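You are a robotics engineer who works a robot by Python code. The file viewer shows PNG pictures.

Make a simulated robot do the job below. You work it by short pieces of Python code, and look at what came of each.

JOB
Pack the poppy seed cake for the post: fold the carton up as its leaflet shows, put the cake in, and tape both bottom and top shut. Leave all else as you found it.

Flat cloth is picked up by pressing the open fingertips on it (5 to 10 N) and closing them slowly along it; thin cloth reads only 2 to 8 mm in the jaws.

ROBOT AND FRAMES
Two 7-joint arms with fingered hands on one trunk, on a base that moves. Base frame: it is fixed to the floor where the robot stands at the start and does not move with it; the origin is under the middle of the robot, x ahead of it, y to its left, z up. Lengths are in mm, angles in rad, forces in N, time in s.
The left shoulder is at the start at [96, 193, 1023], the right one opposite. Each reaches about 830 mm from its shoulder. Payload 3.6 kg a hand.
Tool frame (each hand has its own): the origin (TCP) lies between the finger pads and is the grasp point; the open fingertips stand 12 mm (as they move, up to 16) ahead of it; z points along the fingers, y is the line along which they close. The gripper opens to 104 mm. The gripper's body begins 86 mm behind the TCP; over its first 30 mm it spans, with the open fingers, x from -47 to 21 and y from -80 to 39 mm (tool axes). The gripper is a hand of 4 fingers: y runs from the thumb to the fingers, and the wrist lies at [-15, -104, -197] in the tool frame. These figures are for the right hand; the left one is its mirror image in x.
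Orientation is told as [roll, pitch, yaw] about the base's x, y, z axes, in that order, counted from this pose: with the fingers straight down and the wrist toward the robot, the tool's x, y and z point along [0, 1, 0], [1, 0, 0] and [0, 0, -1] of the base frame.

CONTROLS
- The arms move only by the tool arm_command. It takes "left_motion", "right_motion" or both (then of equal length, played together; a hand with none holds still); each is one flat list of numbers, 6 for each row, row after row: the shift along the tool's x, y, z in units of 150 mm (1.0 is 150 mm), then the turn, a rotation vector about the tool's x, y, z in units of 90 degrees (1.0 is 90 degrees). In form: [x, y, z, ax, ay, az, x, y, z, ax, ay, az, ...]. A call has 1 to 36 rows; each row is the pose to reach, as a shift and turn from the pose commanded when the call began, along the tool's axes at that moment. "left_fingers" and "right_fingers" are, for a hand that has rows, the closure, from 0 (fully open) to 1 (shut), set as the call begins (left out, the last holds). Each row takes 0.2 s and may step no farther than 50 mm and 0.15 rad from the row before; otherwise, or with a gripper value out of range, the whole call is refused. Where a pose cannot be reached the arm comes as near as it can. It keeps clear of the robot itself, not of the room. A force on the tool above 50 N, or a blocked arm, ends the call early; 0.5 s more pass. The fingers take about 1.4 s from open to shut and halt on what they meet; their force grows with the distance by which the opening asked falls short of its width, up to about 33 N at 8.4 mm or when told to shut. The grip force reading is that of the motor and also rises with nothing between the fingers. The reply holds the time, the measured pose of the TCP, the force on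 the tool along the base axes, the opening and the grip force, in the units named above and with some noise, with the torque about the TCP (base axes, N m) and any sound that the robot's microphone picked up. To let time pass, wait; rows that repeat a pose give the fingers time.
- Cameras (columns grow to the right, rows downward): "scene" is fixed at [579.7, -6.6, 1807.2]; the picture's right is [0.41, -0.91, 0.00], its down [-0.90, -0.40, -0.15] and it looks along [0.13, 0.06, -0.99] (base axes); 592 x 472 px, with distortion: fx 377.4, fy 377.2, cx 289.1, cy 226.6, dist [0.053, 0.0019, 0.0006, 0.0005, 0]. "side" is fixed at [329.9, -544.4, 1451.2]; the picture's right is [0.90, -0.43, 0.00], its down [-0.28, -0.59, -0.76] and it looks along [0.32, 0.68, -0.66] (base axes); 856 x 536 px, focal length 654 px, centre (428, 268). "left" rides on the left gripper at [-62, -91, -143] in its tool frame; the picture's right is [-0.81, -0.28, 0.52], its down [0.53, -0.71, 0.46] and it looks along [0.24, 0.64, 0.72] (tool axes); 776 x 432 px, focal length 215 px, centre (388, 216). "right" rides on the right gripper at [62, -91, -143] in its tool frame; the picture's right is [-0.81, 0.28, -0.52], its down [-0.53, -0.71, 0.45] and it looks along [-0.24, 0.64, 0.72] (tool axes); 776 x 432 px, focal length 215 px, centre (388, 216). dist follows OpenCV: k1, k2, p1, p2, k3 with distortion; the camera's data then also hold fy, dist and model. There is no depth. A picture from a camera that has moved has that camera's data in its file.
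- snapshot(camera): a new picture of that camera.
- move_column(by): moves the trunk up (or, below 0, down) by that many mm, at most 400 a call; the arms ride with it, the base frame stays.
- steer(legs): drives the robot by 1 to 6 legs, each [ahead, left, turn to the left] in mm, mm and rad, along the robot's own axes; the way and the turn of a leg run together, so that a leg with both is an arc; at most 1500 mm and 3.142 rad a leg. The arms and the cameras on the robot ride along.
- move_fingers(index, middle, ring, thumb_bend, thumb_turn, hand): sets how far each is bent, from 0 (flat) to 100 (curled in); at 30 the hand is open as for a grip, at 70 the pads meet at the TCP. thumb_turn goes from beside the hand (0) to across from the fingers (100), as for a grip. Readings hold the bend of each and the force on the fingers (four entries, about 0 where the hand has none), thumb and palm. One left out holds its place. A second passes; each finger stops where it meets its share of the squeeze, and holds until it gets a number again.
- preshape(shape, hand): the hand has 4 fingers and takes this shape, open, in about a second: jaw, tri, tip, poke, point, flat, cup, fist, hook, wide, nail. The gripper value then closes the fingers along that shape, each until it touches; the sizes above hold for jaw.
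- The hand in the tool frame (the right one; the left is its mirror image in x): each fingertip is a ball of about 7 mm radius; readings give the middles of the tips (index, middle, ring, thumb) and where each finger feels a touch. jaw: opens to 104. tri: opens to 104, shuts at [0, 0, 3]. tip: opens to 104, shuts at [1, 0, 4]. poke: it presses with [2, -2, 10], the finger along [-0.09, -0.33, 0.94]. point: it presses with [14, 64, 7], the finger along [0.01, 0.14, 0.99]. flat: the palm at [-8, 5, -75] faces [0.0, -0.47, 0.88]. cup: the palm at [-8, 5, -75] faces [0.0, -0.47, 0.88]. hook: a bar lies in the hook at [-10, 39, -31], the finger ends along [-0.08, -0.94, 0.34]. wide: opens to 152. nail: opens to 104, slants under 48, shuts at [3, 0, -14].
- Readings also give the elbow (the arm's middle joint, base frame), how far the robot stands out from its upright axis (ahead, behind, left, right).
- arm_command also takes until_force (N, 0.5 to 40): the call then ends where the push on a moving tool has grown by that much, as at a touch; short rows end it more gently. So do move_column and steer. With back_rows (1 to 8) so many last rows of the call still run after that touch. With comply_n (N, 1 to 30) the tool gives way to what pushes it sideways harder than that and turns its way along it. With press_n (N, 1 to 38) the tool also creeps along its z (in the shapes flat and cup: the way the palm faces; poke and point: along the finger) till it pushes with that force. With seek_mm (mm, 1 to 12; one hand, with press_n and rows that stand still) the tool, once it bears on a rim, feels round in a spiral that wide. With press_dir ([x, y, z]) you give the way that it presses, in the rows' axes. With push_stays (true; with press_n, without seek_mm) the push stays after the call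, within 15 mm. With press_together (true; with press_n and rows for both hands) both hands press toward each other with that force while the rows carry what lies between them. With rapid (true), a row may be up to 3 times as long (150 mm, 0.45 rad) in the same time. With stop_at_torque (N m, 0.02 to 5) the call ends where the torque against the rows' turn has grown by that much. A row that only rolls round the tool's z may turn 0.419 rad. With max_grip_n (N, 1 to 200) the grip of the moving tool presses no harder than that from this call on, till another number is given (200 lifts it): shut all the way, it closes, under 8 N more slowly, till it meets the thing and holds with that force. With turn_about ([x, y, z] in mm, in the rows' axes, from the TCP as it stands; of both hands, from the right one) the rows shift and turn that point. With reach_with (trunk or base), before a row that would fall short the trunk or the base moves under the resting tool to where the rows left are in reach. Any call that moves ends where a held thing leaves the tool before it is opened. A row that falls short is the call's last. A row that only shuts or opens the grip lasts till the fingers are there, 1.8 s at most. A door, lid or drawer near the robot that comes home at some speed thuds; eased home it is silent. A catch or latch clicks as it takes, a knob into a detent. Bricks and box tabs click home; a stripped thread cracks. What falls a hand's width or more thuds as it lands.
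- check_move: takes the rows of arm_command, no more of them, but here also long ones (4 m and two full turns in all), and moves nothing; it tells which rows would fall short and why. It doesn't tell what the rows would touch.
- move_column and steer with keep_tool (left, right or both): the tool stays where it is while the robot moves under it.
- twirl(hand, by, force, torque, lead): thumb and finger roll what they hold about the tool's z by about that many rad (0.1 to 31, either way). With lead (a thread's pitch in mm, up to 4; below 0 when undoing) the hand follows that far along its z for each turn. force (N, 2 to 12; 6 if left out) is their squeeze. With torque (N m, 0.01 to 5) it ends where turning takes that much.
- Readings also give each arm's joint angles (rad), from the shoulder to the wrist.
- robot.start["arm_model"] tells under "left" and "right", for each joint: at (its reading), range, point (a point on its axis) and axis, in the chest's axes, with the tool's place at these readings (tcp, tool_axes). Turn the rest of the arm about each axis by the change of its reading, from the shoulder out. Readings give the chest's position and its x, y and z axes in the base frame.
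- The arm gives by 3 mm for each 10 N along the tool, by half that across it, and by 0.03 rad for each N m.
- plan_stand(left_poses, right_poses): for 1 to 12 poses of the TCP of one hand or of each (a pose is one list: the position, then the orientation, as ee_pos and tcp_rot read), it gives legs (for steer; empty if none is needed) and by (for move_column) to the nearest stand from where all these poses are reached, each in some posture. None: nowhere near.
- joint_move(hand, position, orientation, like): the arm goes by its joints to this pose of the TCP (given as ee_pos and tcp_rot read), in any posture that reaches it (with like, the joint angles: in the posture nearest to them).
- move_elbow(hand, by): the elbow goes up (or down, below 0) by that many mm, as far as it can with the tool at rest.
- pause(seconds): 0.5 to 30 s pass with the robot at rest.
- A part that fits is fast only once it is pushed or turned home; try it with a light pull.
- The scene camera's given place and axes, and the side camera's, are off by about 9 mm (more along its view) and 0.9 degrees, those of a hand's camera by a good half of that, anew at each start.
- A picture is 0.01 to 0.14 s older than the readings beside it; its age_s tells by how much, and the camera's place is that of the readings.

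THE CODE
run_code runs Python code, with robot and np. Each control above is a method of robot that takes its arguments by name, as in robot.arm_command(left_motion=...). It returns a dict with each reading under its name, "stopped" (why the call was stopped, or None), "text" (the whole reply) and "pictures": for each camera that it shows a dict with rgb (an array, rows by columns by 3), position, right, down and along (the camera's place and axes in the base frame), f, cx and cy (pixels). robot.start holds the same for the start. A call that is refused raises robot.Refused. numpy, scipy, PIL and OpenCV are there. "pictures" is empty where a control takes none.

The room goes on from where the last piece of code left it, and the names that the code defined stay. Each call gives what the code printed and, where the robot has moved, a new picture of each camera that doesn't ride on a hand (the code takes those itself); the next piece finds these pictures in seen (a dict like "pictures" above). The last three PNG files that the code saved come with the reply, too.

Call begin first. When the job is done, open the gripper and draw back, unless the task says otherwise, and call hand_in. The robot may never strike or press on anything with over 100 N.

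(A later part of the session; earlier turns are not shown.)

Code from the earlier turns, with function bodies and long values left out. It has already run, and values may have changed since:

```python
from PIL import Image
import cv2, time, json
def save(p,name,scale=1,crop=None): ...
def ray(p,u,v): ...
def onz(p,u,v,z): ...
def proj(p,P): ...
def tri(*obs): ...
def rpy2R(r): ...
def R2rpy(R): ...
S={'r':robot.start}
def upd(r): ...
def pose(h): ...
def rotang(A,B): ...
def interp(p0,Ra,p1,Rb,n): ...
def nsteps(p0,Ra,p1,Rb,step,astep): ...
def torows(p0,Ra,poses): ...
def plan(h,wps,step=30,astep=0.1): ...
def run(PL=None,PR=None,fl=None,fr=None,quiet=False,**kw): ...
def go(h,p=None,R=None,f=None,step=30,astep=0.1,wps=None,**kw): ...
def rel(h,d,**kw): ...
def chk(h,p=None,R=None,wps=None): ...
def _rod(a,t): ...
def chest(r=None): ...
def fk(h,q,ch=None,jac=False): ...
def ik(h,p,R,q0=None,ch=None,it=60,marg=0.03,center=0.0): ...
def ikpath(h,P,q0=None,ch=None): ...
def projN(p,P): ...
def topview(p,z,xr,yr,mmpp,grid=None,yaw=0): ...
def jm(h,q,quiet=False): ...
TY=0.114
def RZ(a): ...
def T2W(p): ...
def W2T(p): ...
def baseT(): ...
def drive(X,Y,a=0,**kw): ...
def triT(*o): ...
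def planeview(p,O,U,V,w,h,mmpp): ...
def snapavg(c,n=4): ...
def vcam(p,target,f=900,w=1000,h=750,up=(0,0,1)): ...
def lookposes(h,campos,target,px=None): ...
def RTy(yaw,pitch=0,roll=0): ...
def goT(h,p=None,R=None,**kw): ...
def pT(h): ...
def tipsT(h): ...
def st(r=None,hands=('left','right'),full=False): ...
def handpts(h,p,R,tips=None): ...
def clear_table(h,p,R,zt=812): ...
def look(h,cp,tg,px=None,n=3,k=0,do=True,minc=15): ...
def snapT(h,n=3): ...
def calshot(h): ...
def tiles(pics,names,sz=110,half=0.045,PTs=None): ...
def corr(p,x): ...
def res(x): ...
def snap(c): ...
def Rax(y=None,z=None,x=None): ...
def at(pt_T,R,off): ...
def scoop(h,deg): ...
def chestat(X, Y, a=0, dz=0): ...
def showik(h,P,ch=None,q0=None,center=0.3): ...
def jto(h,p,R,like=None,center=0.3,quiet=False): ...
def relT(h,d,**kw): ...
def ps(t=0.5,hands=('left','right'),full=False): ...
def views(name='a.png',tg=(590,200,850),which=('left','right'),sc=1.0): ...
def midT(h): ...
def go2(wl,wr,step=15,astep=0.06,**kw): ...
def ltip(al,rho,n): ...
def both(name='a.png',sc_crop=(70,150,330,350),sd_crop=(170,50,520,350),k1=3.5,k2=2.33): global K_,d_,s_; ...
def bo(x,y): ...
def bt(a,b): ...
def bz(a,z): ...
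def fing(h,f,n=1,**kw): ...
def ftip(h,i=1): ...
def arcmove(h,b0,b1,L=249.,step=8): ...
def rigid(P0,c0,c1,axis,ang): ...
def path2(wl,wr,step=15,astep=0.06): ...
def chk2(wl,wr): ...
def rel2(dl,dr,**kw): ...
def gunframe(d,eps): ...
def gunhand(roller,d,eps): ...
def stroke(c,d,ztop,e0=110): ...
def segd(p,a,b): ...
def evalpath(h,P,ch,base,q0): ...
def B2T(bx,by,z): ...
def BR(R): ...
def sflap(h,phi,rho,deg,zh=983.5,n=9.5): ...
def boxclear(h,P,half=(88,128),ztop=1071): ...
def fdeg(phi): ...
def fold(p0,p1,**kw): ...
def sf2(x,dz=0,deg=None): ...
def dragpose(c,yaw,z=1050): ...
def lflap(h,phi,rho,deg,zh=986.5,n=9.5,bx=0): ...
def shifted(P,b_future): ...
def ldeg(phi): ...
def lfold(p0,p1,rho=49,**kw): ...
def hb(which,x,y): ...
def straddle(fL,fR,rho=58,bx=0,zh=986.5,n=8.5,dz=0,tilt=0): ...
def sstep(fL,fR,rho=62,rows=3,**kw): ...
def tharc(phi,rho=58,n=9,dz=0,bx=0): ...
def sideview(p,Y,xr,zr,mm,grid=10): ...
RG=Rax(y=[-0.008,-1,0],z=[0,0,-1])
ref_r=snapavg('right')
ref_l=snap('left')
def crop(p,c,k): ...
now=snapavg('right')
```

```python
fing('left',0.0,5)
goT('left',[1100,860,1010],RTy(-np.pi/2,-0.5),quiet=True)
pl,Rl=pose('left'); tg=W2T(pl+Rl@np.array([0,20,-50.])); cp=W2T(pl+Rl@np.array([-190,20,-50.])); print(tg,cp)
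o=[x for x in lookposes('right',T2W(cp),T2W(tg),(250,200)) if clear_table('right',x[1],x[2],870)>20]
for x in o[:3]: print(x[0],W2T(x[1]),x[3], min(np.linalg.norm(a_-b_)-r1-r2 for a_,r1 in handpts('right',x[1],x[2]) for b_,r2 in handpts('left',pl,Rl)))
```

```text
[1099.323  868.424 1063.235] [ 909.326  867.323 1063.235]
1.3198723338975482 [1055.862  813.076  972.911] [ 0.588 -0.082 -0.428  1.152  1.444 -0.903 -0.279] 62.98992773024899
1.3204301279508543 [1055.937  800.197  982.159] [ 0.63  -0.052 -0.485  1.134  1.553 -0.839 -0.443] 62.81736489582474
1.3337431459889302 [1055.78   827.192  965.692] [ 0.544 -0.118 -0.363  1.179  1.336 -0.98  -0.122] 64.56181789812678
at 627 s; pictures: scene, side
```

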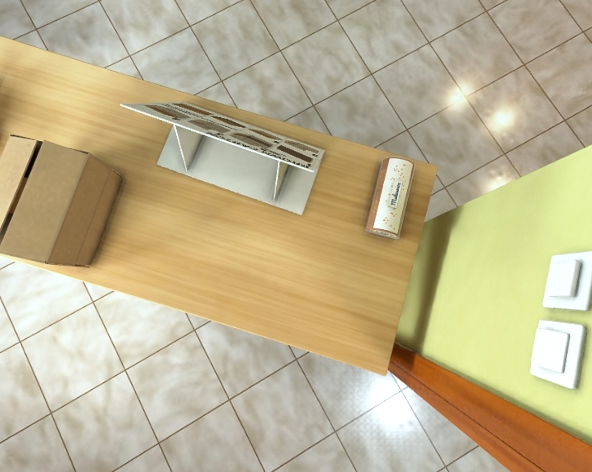

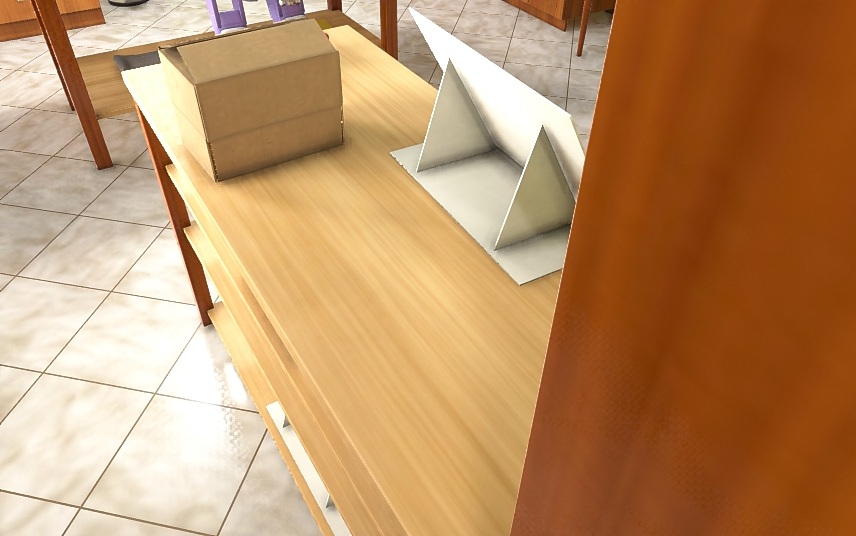

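```python
relT('right',[0,0,40],quiet=True)
go('right',o[0][1],o[0][2],quiet=True); upd(robot.pause(seconds=0.5))
def toolview(p,h,x0,yr=(-110,130),zr=(-150,30),mm=0.4,grid=20):
    P0,R=pose(h); O=P0+R@np.array([x0,yr[0],zr[0]])
    im=planeview(p,O,R[:,1],R[:,2],yr[1]-yr[0],zr[1]-zr[0],mm).copy()
    for y in range(yr[0]-yr[0]%grid+grid,yr[1],grid): c=int((y-yr[0])/mm); im[::4,c]=(0,0,255); cv2.putText(im,str(y),(c,10),0,0.35,(0,0,255),1)
    for z in range(zr[0]-zr[0]%grid+grid,zr[1],grid): c=int((z-zr[0])/mm); im[c,::4]=(0,0,255); cv2.putText(im,str(z),(2,c),0,0.35,(0,0,255),1)
    return im
ims=[toolview(snap('right'),'left',-10)]
fing('left',1.0,7); ims.append(toolview(snap('right'),'left',-10))
upd(robot.preshape(shape='jaw',hand='left')); upd(robot.pause(seconds=1)); ims.append(toolview(snap('right'),'left',-10))
r=upd(robot.move_fingers(hand='left',index=85,middle=85,ring=85,thumb_bend=85)); r=upd(robot.pause(seconds=1)); print(r['left_fingertips'],r['left_bend'],r['left_finger forces']); ims.append(toolview(snap('right'),'left',-10))
save(np.vstack([np.hstack(ims[:2]),np.hstack(ims[2:])]),'a.png')
```

```text
[[-8.3, 16.5, 6.4], [9.8, -13.0, -27.8], [24.6, -16.1, -30.8], [-10.4, 11.6, -7.3]] [60.0, 85.0, 85.0, 78.0, 99.0] [0.0, 0.0, 0.0, 0.0, 0.1, 0.1]
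at 640 s; pictures: scene, side, a.png
```

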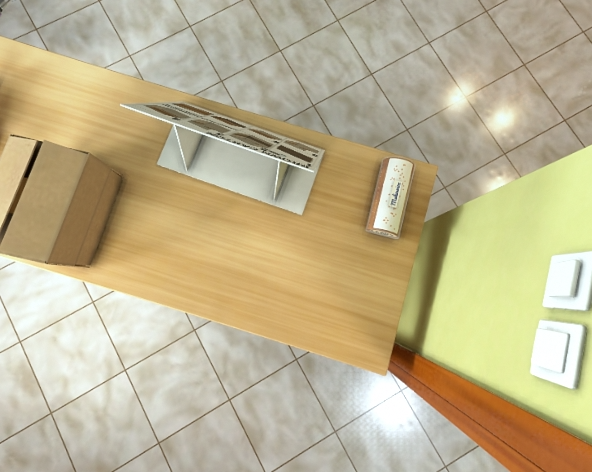

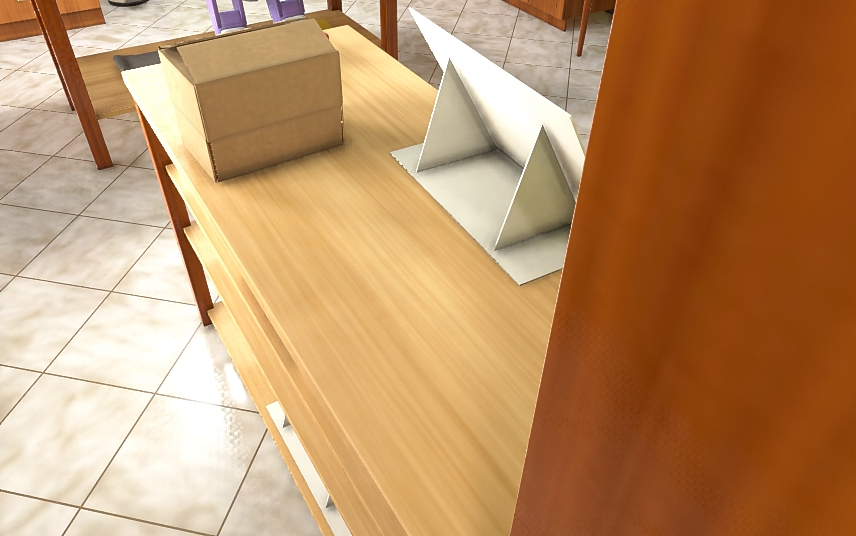

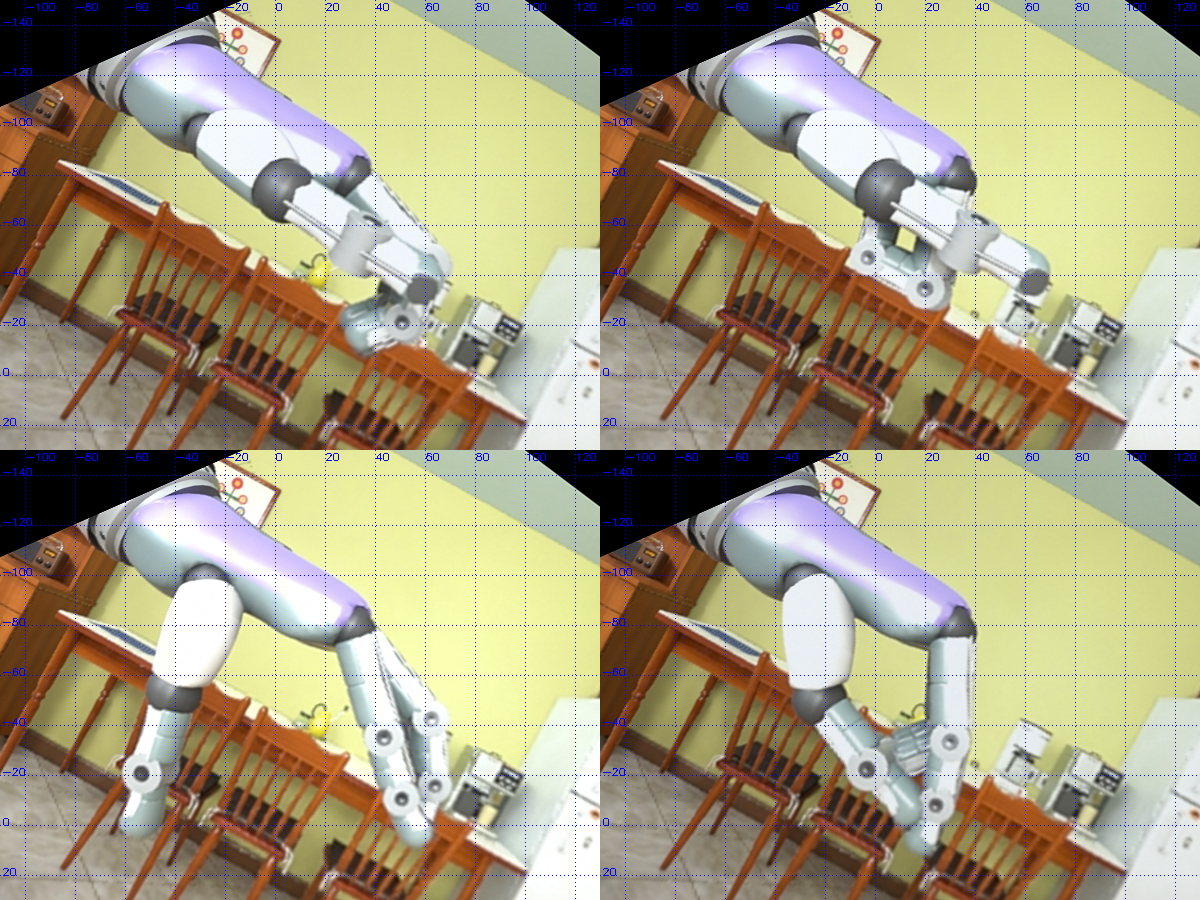

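```python
upd(robot.preshape(shape='jaw',hand='left'))
goT('right',[808,858.5,960],RG,quiet=True)
goT('left',[1180,900,1050],RTy(-np.pi/2-0.5,-0.45),quiet=True)
def gunlook(cx=740):
    g=look('right',[cx,890,1130],[cx,860,830],px=(250,235),minc=70)
    return g
g=gunlook(); save(topview(g,850,(560,1040),(760,1000),0.45,20,TY),'a.png')
```

```text
rot 0.32 clear 150 tips T [[651.0, 802.0, 970.0], [634.0, 801.0, 975.0], [618.0, 800.0, 980.0], [650.0, 876.0, 991.0]]
at 649 s; pictures: scene, side, a.png
```

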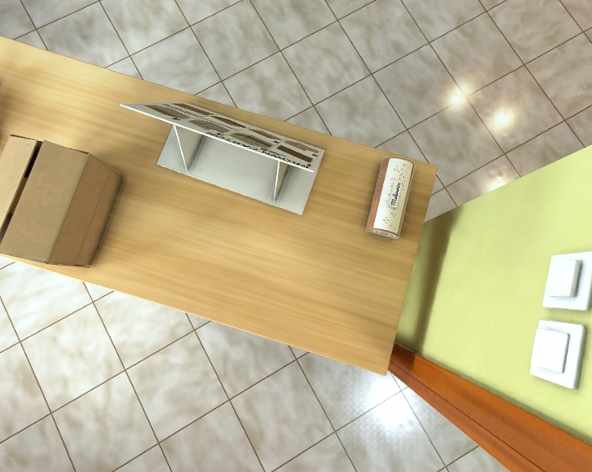

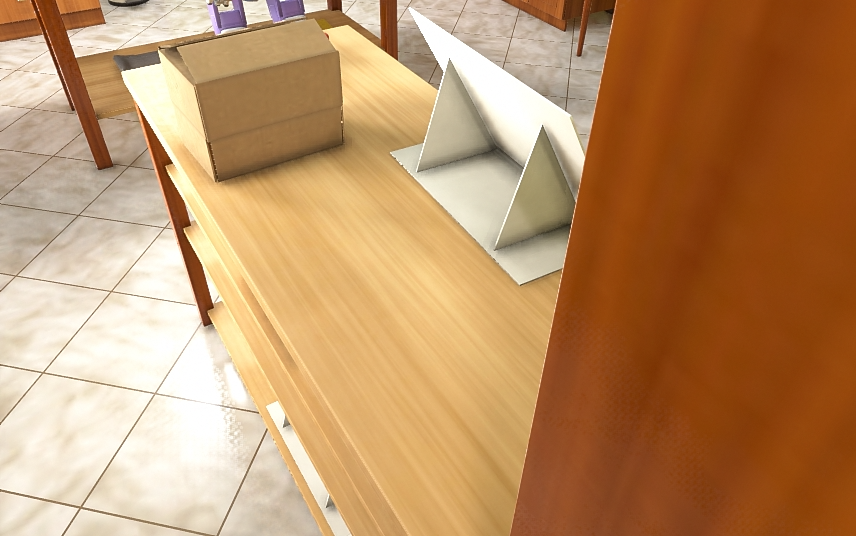

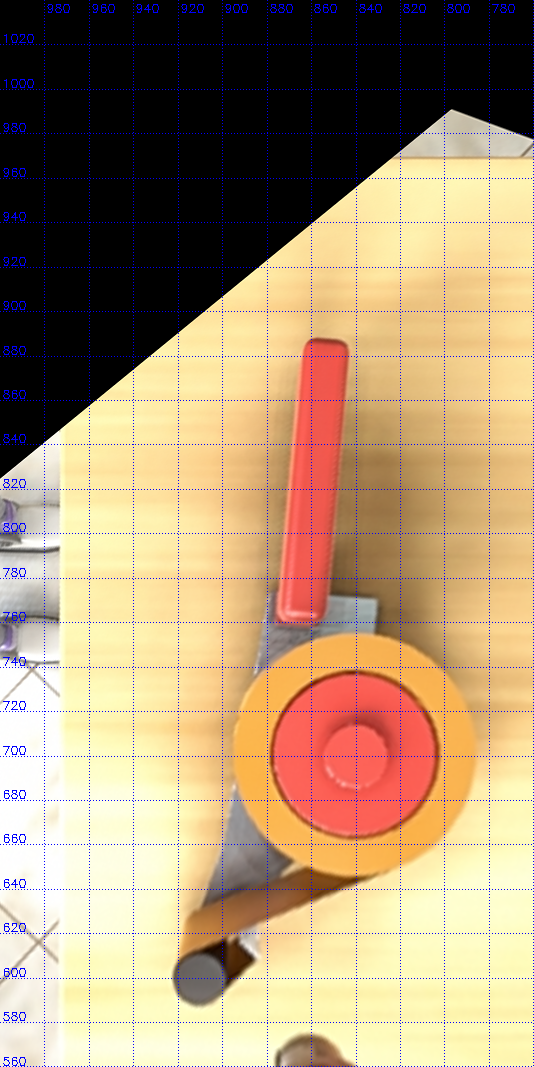

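```python
import inspect
ps()
print(baseT())
```

```text
t 651.4  baseT [ 879.17 1261.18   -1.58] trunk [-529.0, 7.0]
  L pT [1180.6  898.5 1051.2] rpyT [-0.003 -0.449 -2.063] F [ 0.1 -0.2 -0.1] M [ 0.04 -0.    0.  ] gap 97.9 g 0.0 ff [0.0, 0.0, 0.0, 0.0, 0.1, 0.0]
  R pT [647.  836.9 985.5] rpyT [-0.197  0.243 -1.626] F [ 0.1 -0.5 -0. ] M [-0.01  0.01  0.01] gap 59.6 g 0.1 ff [0.0, 0.1, 0.1, 0.0, 0.0, 0.0]
[ 879.17  1261.178   -1.576]
at 651 s; pictures: scene, side
```

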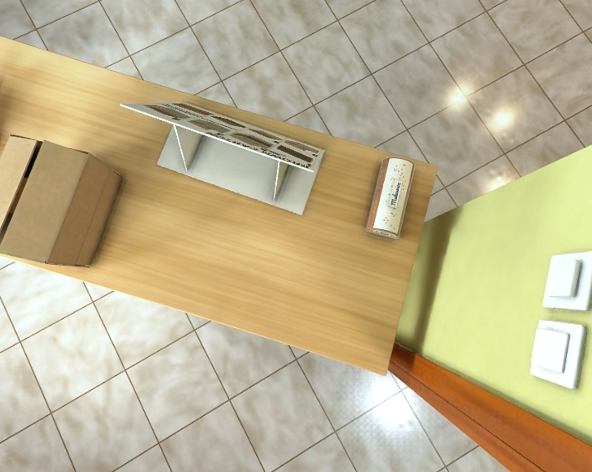

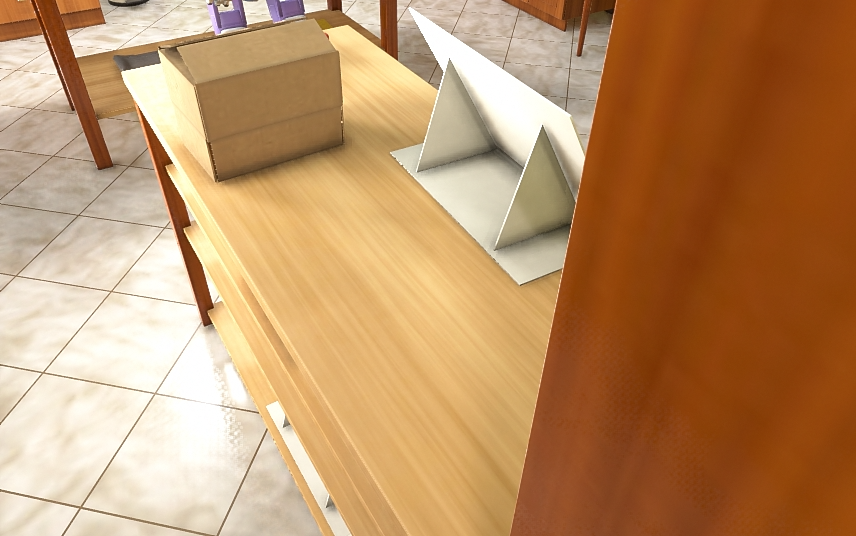

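```python
import dis
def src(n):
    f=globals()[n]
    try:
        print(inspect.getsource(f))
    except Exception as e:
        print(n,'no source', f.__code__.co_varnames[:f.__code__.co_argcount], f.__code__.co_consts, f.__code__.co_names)
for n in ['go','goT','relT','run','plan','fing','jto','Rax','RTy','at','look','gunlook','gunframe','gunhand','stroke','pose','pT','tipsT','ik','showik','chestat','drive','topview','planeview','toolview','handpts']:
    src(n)
p=snap('right')
save(p,'a.png')
```

```text
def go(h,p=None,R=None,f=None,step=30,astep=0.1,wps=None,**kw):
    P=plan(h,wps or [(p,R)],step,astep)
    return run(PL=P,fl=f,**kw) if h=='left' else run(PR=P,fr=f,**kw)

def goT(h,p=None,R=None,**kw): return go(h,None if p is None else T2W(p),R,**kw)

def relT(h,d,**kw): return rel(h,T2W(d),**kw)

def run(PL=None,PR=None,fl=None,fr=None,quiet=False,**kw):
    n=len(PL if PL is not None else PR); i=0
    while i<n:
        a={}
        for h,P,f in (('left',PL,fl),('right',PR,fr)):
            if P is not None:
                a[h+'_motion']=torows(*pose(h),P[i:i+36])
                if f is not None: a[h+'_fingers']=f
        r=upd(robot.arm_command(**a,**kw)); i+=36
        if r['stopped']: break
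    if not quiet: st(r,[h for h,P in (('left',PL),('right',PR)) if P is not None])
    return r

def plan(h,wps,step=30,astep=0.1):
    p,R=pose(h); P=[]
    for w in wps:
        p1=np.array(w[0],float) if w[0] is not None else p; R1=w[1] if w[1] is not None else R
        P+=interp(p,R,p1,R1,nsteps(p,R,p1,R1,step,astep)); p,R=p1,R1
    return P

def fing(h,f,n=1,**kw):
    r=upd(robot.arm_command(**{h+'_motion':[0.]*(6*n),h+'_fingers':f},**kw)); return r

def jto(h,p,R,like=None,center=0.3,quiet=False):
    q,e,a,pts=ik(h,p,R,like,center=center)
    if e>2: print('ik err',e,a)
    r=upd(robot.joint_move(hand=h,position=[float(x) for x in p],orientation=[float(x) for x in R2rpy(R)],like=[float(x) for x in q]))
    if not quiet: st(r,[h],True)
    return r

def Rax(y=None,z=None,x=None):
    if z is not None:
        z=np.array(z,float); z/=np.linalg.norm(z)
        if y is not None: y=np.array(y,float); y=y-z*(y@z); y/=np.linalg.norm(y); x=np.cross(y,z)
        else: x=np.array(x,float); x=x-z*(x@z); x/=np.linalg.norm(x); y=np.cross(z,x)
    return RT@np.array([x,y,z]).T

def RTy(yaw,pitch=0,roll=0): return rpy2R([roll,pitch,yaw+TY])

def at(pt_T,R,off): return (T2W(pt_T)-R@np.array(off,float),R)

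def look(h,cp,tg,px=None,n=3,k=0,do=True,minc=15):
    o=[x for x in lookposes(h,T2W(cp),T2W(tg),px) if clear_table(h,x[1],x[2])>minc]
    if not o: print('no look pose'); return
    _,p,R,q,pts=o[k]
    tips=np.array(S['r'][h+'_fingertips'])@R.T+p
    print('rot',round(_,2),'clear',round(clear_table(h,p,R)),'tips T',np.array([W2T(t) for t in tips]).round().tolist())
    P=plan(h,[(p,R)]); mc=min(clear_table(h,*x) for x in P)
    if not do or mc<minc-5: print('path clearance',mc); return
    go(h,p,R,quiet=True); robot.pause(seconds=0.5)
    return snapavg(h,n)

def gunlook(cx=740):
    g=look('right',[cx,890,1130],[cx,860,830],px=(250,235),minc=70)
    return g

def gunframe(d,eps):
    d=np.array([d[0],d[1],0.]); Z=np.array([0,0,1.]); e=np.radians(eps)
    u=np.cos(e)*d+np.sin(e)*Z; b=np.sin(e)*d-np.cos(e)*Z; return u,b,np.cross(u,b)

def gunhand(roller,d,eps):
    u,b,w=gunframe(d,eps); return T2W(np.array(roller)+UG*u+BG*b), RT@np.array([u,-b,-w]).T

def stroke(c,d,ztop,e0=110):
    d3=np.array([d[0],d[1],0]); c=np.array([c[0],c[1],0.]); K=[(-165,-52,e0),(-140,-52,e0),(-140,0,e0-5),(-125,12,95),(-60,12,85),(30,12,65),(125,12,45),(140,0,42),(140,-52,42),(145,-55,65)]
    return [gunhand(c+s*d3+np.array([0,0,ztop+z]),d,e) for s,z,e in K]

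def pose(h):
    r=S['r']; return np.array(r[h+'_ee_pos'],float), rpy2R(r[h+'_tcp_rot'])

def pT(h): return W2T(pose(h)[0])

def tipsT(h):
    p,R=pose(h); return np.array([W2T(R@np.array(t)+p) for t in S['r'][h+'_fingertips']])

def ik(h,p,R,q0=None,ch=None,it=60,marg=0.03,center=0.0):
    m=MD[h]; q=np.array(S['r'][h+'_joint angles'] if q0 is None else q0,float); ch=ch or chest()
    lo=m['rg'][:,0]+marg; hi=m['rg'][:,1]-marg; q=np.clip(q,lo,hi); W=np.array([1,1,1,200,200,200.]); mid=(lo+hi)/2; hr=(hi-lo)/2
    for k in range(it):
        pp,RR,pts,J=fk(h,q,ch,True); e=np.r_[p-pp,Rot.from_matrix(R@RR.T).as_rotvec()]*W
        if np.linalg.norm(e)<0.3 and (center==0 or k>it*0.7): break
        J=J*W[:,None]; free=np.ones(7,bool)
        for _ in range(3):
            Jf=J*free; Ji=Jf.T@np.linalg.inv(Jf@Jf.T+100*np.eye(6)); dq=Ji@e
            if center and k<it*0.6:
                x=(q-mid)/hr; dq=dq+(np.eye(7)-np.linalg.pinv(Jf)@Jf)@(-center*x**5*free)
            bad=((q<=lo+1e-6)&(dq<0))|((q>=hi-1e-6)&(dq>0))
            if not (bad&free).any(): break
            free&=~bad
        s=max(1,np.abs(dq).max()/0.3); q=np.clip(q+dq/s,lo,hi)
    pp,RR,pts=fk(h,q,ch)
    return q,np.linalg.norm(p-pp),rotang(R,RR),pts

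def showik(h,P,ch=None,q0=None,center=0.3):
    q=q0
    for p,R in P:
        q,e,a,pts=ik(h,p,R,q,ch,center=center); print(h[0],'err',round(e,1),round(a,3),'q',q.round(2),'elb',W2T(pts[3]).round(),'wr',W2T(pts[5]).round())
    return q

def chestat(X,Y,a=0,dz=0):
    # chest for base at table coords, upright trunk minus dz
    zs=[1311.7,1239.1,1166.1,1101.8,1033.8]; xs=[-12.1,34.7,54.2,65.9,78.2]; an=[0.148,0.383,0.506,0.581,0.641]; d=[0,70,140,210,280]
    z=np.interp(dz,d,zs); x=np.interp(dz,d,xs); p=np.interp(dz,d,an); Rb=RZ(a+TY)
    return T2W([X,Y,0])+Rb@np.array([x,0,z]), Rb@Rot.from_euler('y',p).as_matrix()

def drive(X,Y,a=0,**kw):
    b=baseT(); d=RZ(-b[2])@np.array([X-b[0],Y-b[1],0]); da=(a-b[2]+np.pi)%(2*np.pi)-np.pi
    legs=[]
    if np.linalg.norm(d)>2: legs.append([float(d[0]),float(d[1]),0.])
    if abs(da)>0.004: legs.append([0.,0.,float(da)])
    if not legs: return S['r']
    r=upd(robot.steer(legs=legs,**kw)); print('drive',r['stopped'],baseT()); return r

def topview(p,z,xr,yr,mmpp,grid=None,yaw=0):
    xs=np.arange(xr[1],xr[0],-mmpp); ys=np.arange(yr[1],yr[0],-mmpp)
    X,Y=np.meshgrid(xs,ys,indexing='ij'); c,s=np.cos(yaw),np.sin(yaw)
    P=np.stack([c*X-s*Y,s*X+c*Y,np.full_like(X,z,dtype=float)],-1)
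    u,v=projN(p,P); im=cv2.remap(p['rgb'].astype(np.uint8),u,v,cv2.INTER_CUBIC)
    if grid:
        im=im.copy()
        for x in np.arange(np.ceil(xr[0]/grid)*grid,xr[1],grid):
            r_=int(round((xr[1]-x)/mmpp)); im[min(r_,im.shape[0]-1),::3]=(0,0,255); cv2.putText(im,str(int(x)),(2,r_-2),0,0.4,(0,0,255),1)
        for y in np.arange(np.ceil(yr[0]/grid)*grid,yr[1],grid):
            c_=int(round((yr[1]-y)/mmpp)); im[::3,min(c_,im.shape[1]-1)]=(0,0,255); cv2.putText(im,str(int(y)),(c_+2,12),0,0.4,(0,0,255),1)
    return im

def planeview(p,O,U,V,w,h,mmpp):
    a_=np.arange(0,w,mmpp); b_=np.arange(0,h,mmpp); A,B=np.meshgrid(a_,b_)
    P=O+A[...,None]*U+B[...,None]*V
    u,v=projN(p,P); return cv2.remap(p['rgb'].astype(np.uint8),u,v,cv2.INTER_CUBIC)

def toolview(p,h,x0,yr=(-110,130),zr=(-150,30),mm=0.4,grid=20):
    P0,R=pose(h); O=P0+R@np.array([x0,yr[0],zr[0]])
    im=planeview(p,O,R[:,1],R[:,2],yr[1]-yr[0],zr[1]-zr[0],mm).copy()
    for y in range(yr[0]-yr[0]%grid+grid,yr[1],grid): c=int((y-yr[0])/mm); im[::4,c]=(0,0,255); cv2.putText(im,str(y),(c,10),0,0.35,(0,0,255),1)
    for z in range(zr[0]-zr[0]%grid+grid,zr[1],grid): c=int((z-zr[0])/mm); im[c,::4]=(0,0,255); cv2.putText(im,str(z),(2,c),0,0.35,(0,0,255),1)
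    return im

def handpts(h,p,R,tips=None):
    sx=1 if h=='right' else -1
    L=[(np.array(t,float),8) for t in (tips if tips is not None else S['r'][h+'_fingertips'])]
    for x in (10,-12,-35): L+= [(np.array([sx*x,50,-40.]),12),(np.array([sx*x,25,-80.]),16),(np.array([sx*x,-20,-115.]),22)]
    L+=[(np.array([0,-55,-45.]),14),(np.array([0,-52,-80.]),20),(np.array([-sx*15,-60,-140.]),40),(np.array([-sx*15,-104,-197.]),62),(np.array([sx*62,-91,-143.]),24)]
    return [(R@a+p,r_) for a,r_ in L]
at 653 s; pictures: a.png
```

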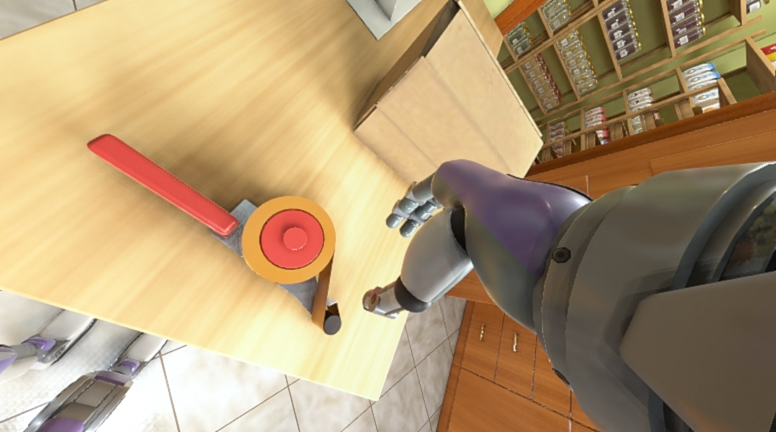

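```python
g=snapavg('right',4)
im=topview(g,845,(540,1040),(740,1000),0.5,50,TY)
Image.fromarray(np.rot90(im,-1).copy()).save('a.png')
Image.fromarray(crop(g,(70,110,370,350),3)).save('b.png') if not isinstance(crop(g,(70,110,370,350),3),Image.Image) else crop(g,(70,110,370,350),3).save('b.png')
print(S['r'].keys())
```

```text
dict_keys(['stopped', 'text', 'time', 'left_ee_pos', 'left_tcp_rot', 'left_force', 'left_mean force', 'left_moment', 'left_finger_gap', 'left_gripper_force', 'left_shape', 'left_bend', 'left_finger forces', 'left_fingertips', 'left_joint angles', 'left_elbow', 'right_ee_pos', 'right_tcp_rot', 'right_force', 'right_mean force', 'right_moment', 'right_finger_gap', 'right_gripper_force', 'right_shape', 'right_bend', 'right_finger forces', 'right_fingertips', 'right_joint angles', 'right_elbow', 'trunk travel left (down, up)', 'robot x, y, heading', 'stands out', 'chest position', 'chest axes', 'pictures'])
at 656 s; pictures: a.png, b.png
```

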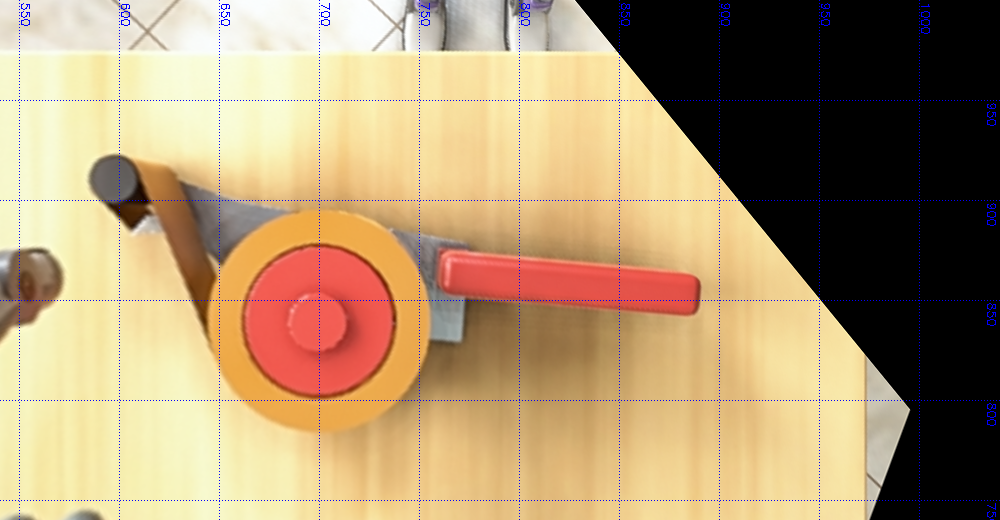

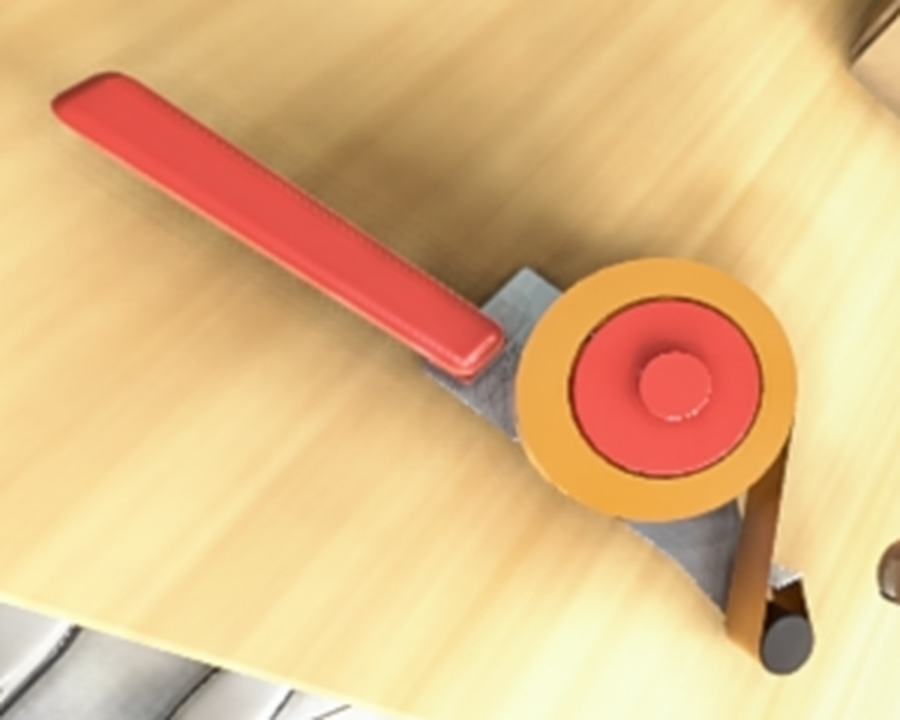

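```python
drive(1020,1261,-np.pi/2)
ps()
print(S['r']['right_shape'],S['r']['right_bend'],S['r']['right_fingertips'])
RG2=RZ(0.09)@RG
Pl=[(T2W([808,860,900]),RG),(T2W([808,860,827]),RG),(T2W([1043,860,827]),RG2),(T2W([1055,870,771]),RG)]
showik('right',Pl)
goT('right',[808,860,905],RG,f=0.35)
g=snapavg('right',3)
im=topview(g,845,(540,1040),(740,1000),0.5,50,TY)
Image.fromarray(np.rot90(im,-1).copy()).save('a.png'); save(g,'b.png')
```

```text
drive None [1013.444 1261.204   -1.563]
t 660.4  baseT [1013.85 1261.26   -1.57] trunk [-529.0, 7.0]
  L pT [1321.6  902.3 1050.6] rpyT [-0.001 -0.446 -2.061] F [-0.4  0.1  0. ] M [-0.01  0.02 -0.02] gap 97.9 g 0.0 ff [0.0, 0.0, 0.0, 0.0, 0.1, 0.0]
  R pT [789.2 834.8 984.8] rpyT [-0.197  0.242 -1.619] F [-0.5  0.2 -0.1] M [-0.   -0.01 -0.02] gap 59.6 g 0.0 ff [0.0, 0.1, 0.1, 0.0, 0.0, 0.1]
jaw [46.0, 47.0, 46.0, 48.0, 100.0] [[6.0, 38.2, 3.9], [-11.4, 38.6, 2.1], [-27.9, 39.3, -0.1], [0.4, -38.7, 2.6]]
r err 0.0 0.0 q [ 0.43  0.9  -0.74  2.07  0.32 -1.18  0.95] elb [ 593. 1172. 1111.] wr [ 794.  965. 1097.]
r err 0.0 0.0 q [ 0.37  0.81 -0.79  1.87  0.19 -1.    0.96] elb [ 613. 1182. 1086.] wr [ 794.  965. 1024.]
r err 0.0 0.0 q [ 0.54  0.23 -1.04  1.65 -0.09 -1.29  1.01] elb [ 777. 1122. 1026.] wr [1020.  963. 1024.]
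r err 0.0 0.0 q [ 0.5   0.15 -1.08  1.44 -0.21 -1.19  1.17] elb [ 803. 1133. 1018.] wr [1041.  975.  968.]
t 661.9  baseT [1013.85 1261.26   -1.57] trunk [-529.0, 7.0]
  R pT [810.7 859.8 905.6] rpyT [-0.003  0.002 -1.577] F [ 0.3 -1.  -0.9] M [-0.02  0.01 -0.02] gap 65.4 g 0.1 ff [0.0, 0.0, 0.1, 0.0, 0.0, 0.0]
at 662 s; pictures: scene, side, a.png, b.png
```

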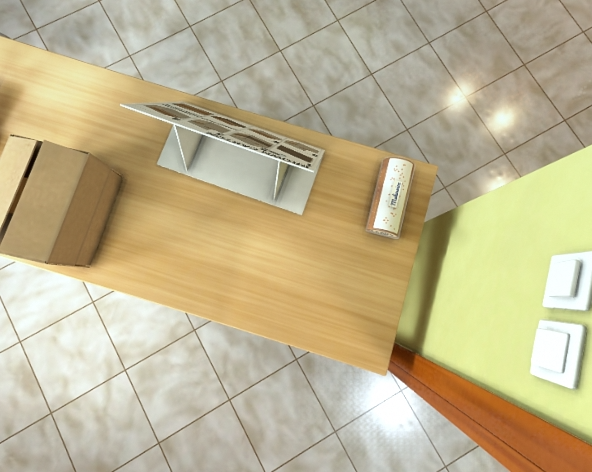

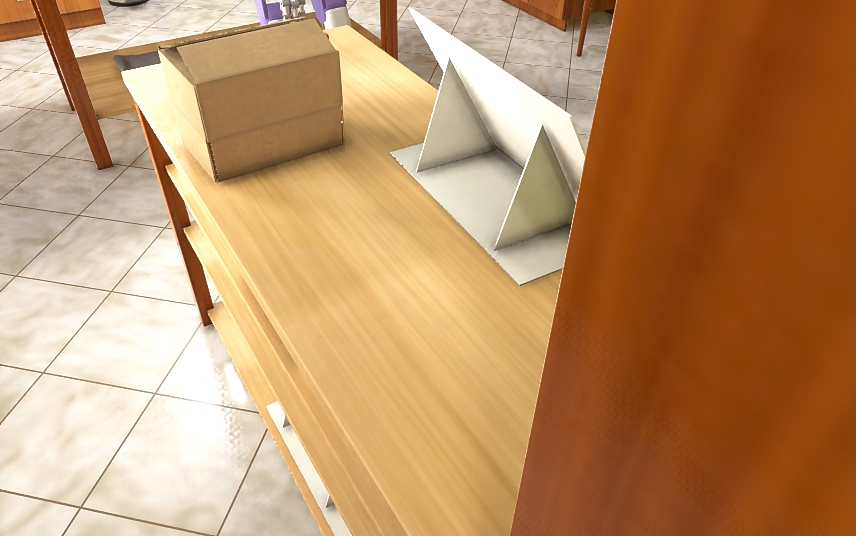

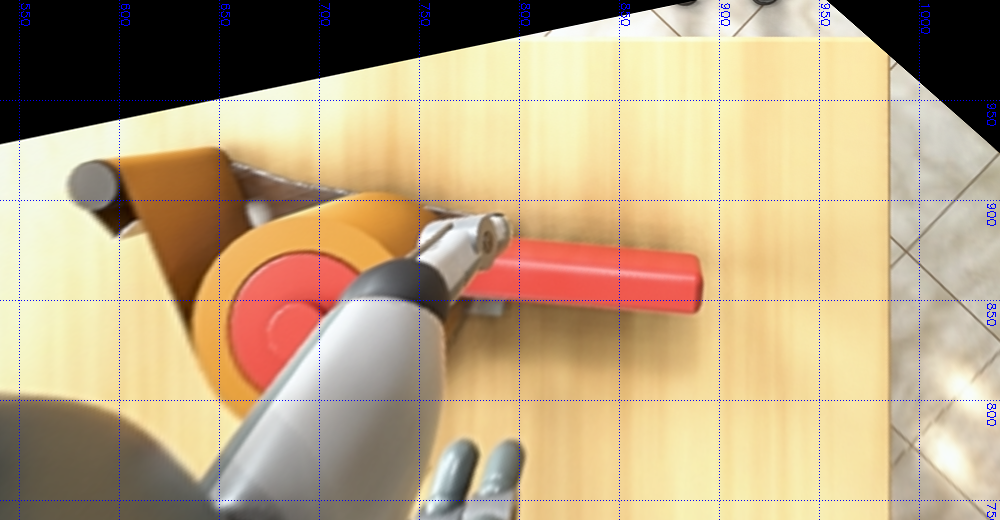

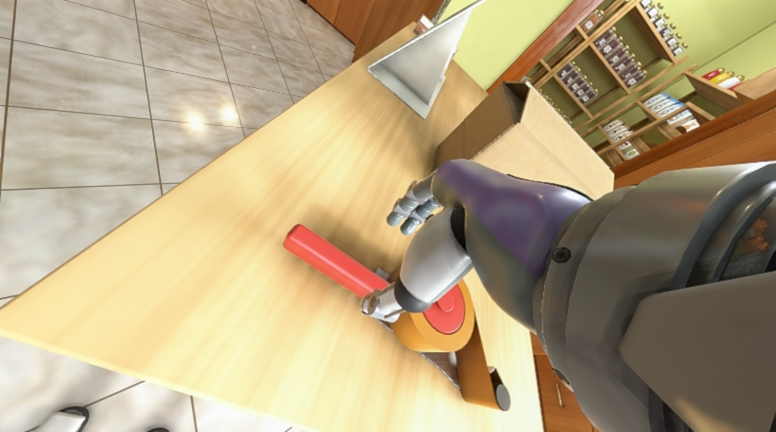

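```python
r=goT('right',[810,860,828],RG,step=15,until_force=4)
if not r['stopped']:
    fing('right',1.0,1,max_grip_n=25); ps(hands=('right',))
    P=plan('right',[(T2W([830,860,828.5]),RZ(0.03)@RG),(T2W([900,860,828.5]),RG2),(T2W([1030,860,828.5]),RG2)],step=12)
    run(PR=P); ps(hands=('right',))
g=snapavg('right',3)
im=topview(g,845,(740,1240),(740,1000),0.5,50,TY)
Image.fromarray(np.rot90(im,-1).copy()).save('a.png'); save(g,'b.png')
```

```text
t 668.3  baseT [1013.85 1261.26   -1.57] trunk [-529.0, 7.0]
  R pT [807.9 860.2 827.7] rpyT [-0.003  0.004 -1.577] F [ 0.3 -0.8  0.4] M [0.01 0.02 0.01] gap 65.4 g 0.1 ff [0.1, 0.1, 0.0, 0.1, 0.1, 0.0]
t 671.4  baseT [1013.85 1261.26   -1.57] trunk [-529.0, 7.0]
  R pT [807.6 860.  827.4] rpyT [-0.003  0.004 -1.575] F [-0.  -0.6 -0.1] M [ 0.01 -0.02  0.03] gap 16.5 g 24.8 ff [12.9, 6.8, 4.7, 0.1, 23.7, 0.1]
   right_touch : [[6.7, 12.8, 2.4], [-9.2, 10.0, 3.2], [-27.7, 7.7, 0.8], [1.1, -11.1, 2.8]]
t 675.8  baseT [1013.85 1261.26   -1.57] trunk [-529.0, 7.0]
  R pT [1028.   858.6  830.2] rpyT [ 0.008 -0.002 -1.494] F [ 0.4 -0.  -2.5] M [ 0.07 -0.03  0.02] gap 15.9 g 24.8 ff [13.1, 6.3, 5.0, 0.1, 24.4, 0.0]
   right_touch : [[7.0, 11.9, 2.9], [-11.2, 9.8, 4.0], [-25.9, 7.9, 0.3], [0.6, -11.0, 2.8]]
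t 676.3  baseT [1013.85 1261.26   -1.57] trunk [-529.0, 7.0]
  R pT [1028.   858.6  830.5] rpyT [ 0.008 -0.004 -1.494] F [-0.5 -0.1 -2.1] M [ 0.08 -0.06 -0.01] gap 15.9 g 25.2 ff [13.1, 6.3, 5.0, 0.1, 24.5, 0.0]
   right_touch : [[7.2, 11.7, 3.2], [-10.8, 10.9, 4.0], [-27.0, 7.8, 0.0], [-0.3, -10.6, 2.9]]
at 677 s; pictures: scene, side, a.png, b.png
```

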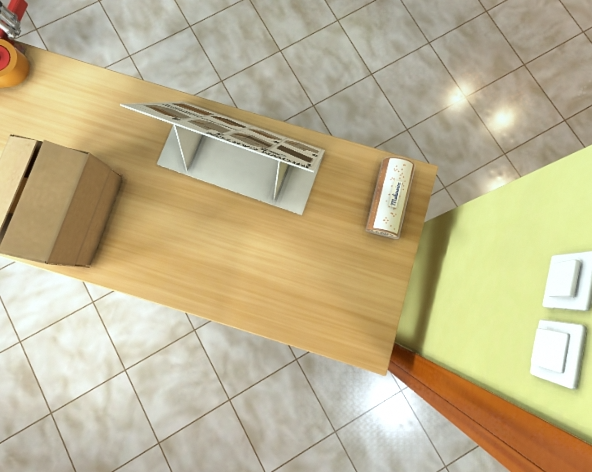

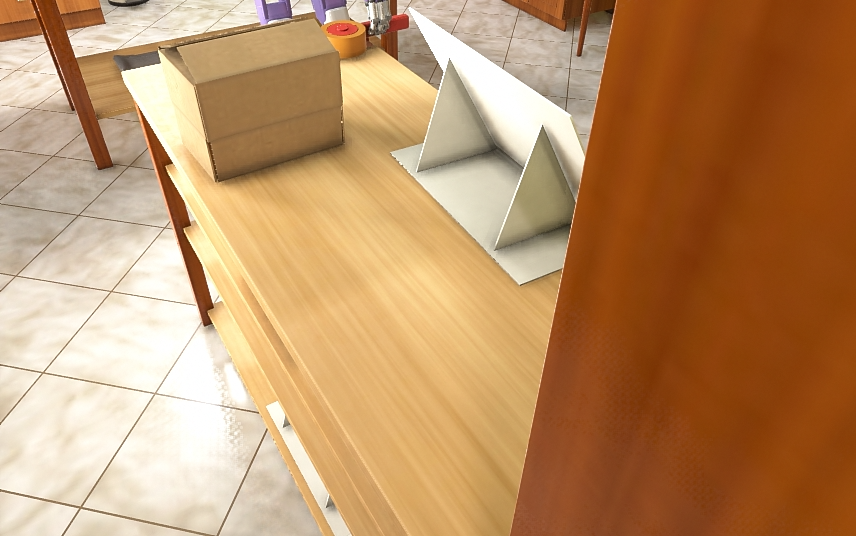

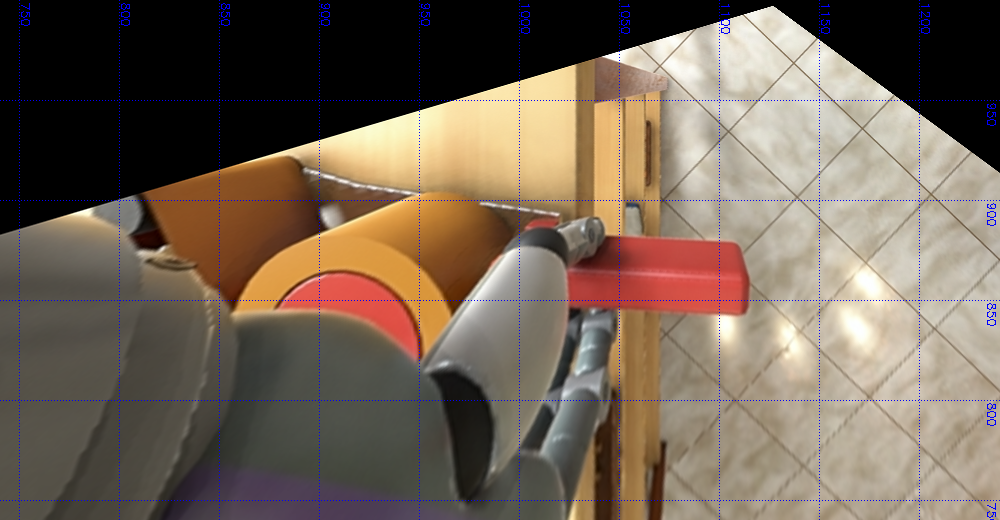

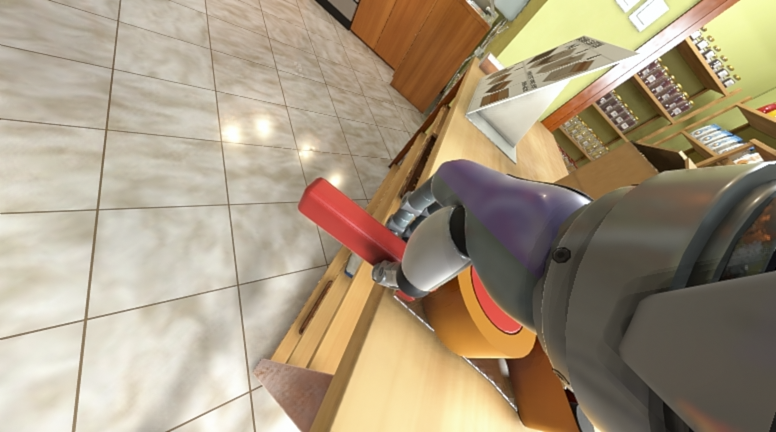

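```python
goT('right',[1038,858.6,829],RG2,step=6)
goT('right',[1038,858.6,827.3],RG2,step=2); ps(hands=('right',))
fing('right',0.55,2); fing('right',0.3,2,max_grip_n=200); ps(hands=('right',))
goT('right',[1038,858.6,920],RG2,step=20)
g=gunlook(990)
im=topview(g,845,(740,1240),(740,1000),0.5,50,TY)
im2=topview(g,800,(740,1240),(740,1000),0.5,50,TY)
Image.fromarray(np.vstack([np.rot90(im,-1),np.rot90(im2,-1)]).copy()).save('a.png'); save(g,'b.png')
```

```text
t 679.6  baseT [1013.85 1261.26   -1.57] trunk [-529.0, 7.0]
  R pT [1038.9  856.9  828.4] rpyT [ 0.002 -0.002 -1.492] F [-0.5  0.1 -1.7] M [ 0.05 -0.02 -0.03] gap 15.8 g 24.4 ff [12.6, 6.6, 5.2, 0.0, 24.3, 0.1]
   right_touch : [[7.2, 11.7, 2.4], [-10.6, 10.5, 4.1], [-26.8, 8.6, -0.3], [-0.1, -11.3, 2.4]]
t 680.9  baseT [1013.85 1261.26   -1.57] trunk [-529.0, 7.0]
  R pT [1039.8  859.9  827.4] rpyT [ 0.    -0.003 -1.483] F [ 1.1  0.2 -1.1] M [-0.02  0.01  0.  ] gap 15.8 g 24.8 ff [12.3, 6.7, 5.6, 0.0, 24.3, 0.0]
   right_touch : [[7.5, 10.9, 2.6], [-10.7, 9.7, 5.0], [-27.1, 8.5, -0.3], [-0.3, -10.2, 2.7]]
t 681.5  baseT [1013.85 1261.26   -1.57] trunk [-529.0, 7.0]
  R pT [1039.7  860.   827.3] rpyT [ 0.    -0.003 -1.483] F [1.4 0.2 0.1] M [-0.01  0.    0.05] gap 15.8 g 25.0 ff [12.2, 6.8, 5.5, 0.0, 24.5, 0.1]
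   right_touch : [[7.1, 10.7, 3.1], [-10.8, 10.2, 3.6], [-27.7, 7.9, -0.3], [0.0, -10.9, 3.3]]
t 684.9  baseT [1013.85 1261.26   -1.57] trunk [-529.0, 7.0]
  R pT [1038.6  859.6  826.9] rpyT [ 0.    -0.003 -1.483] F [0.4 0.1 0.1] M [ 0.01 -0.01  0.04] gap 69.7 g 0.0 ff [0.0, 0.1, 0.0, 0.0, 0.0, 0.0]
t 686.4  baseT [1013.85 1261.26   -1.57] trunk [-529.0, 7.0]
  R pT [1038.   860.3  922.4] rpyT [-0.002  0.002 -1.495] F [0.6 0.1 0.4] M [-0.   -0.02  0.  ] gap 69.7 g 0.1 ff [0.0, 0.1, 0.0, 0.0, 0.1, 0.0]
rot 0.32 clear 149 tips T [[912.0, 784.0, 969.0], [896.0, 783.0, 974.0], [882.0, 778.0, 979.0], [899.0, 868.0, 993.0]]
at 690 s; pictures: scene, side, a.png, b.png
```

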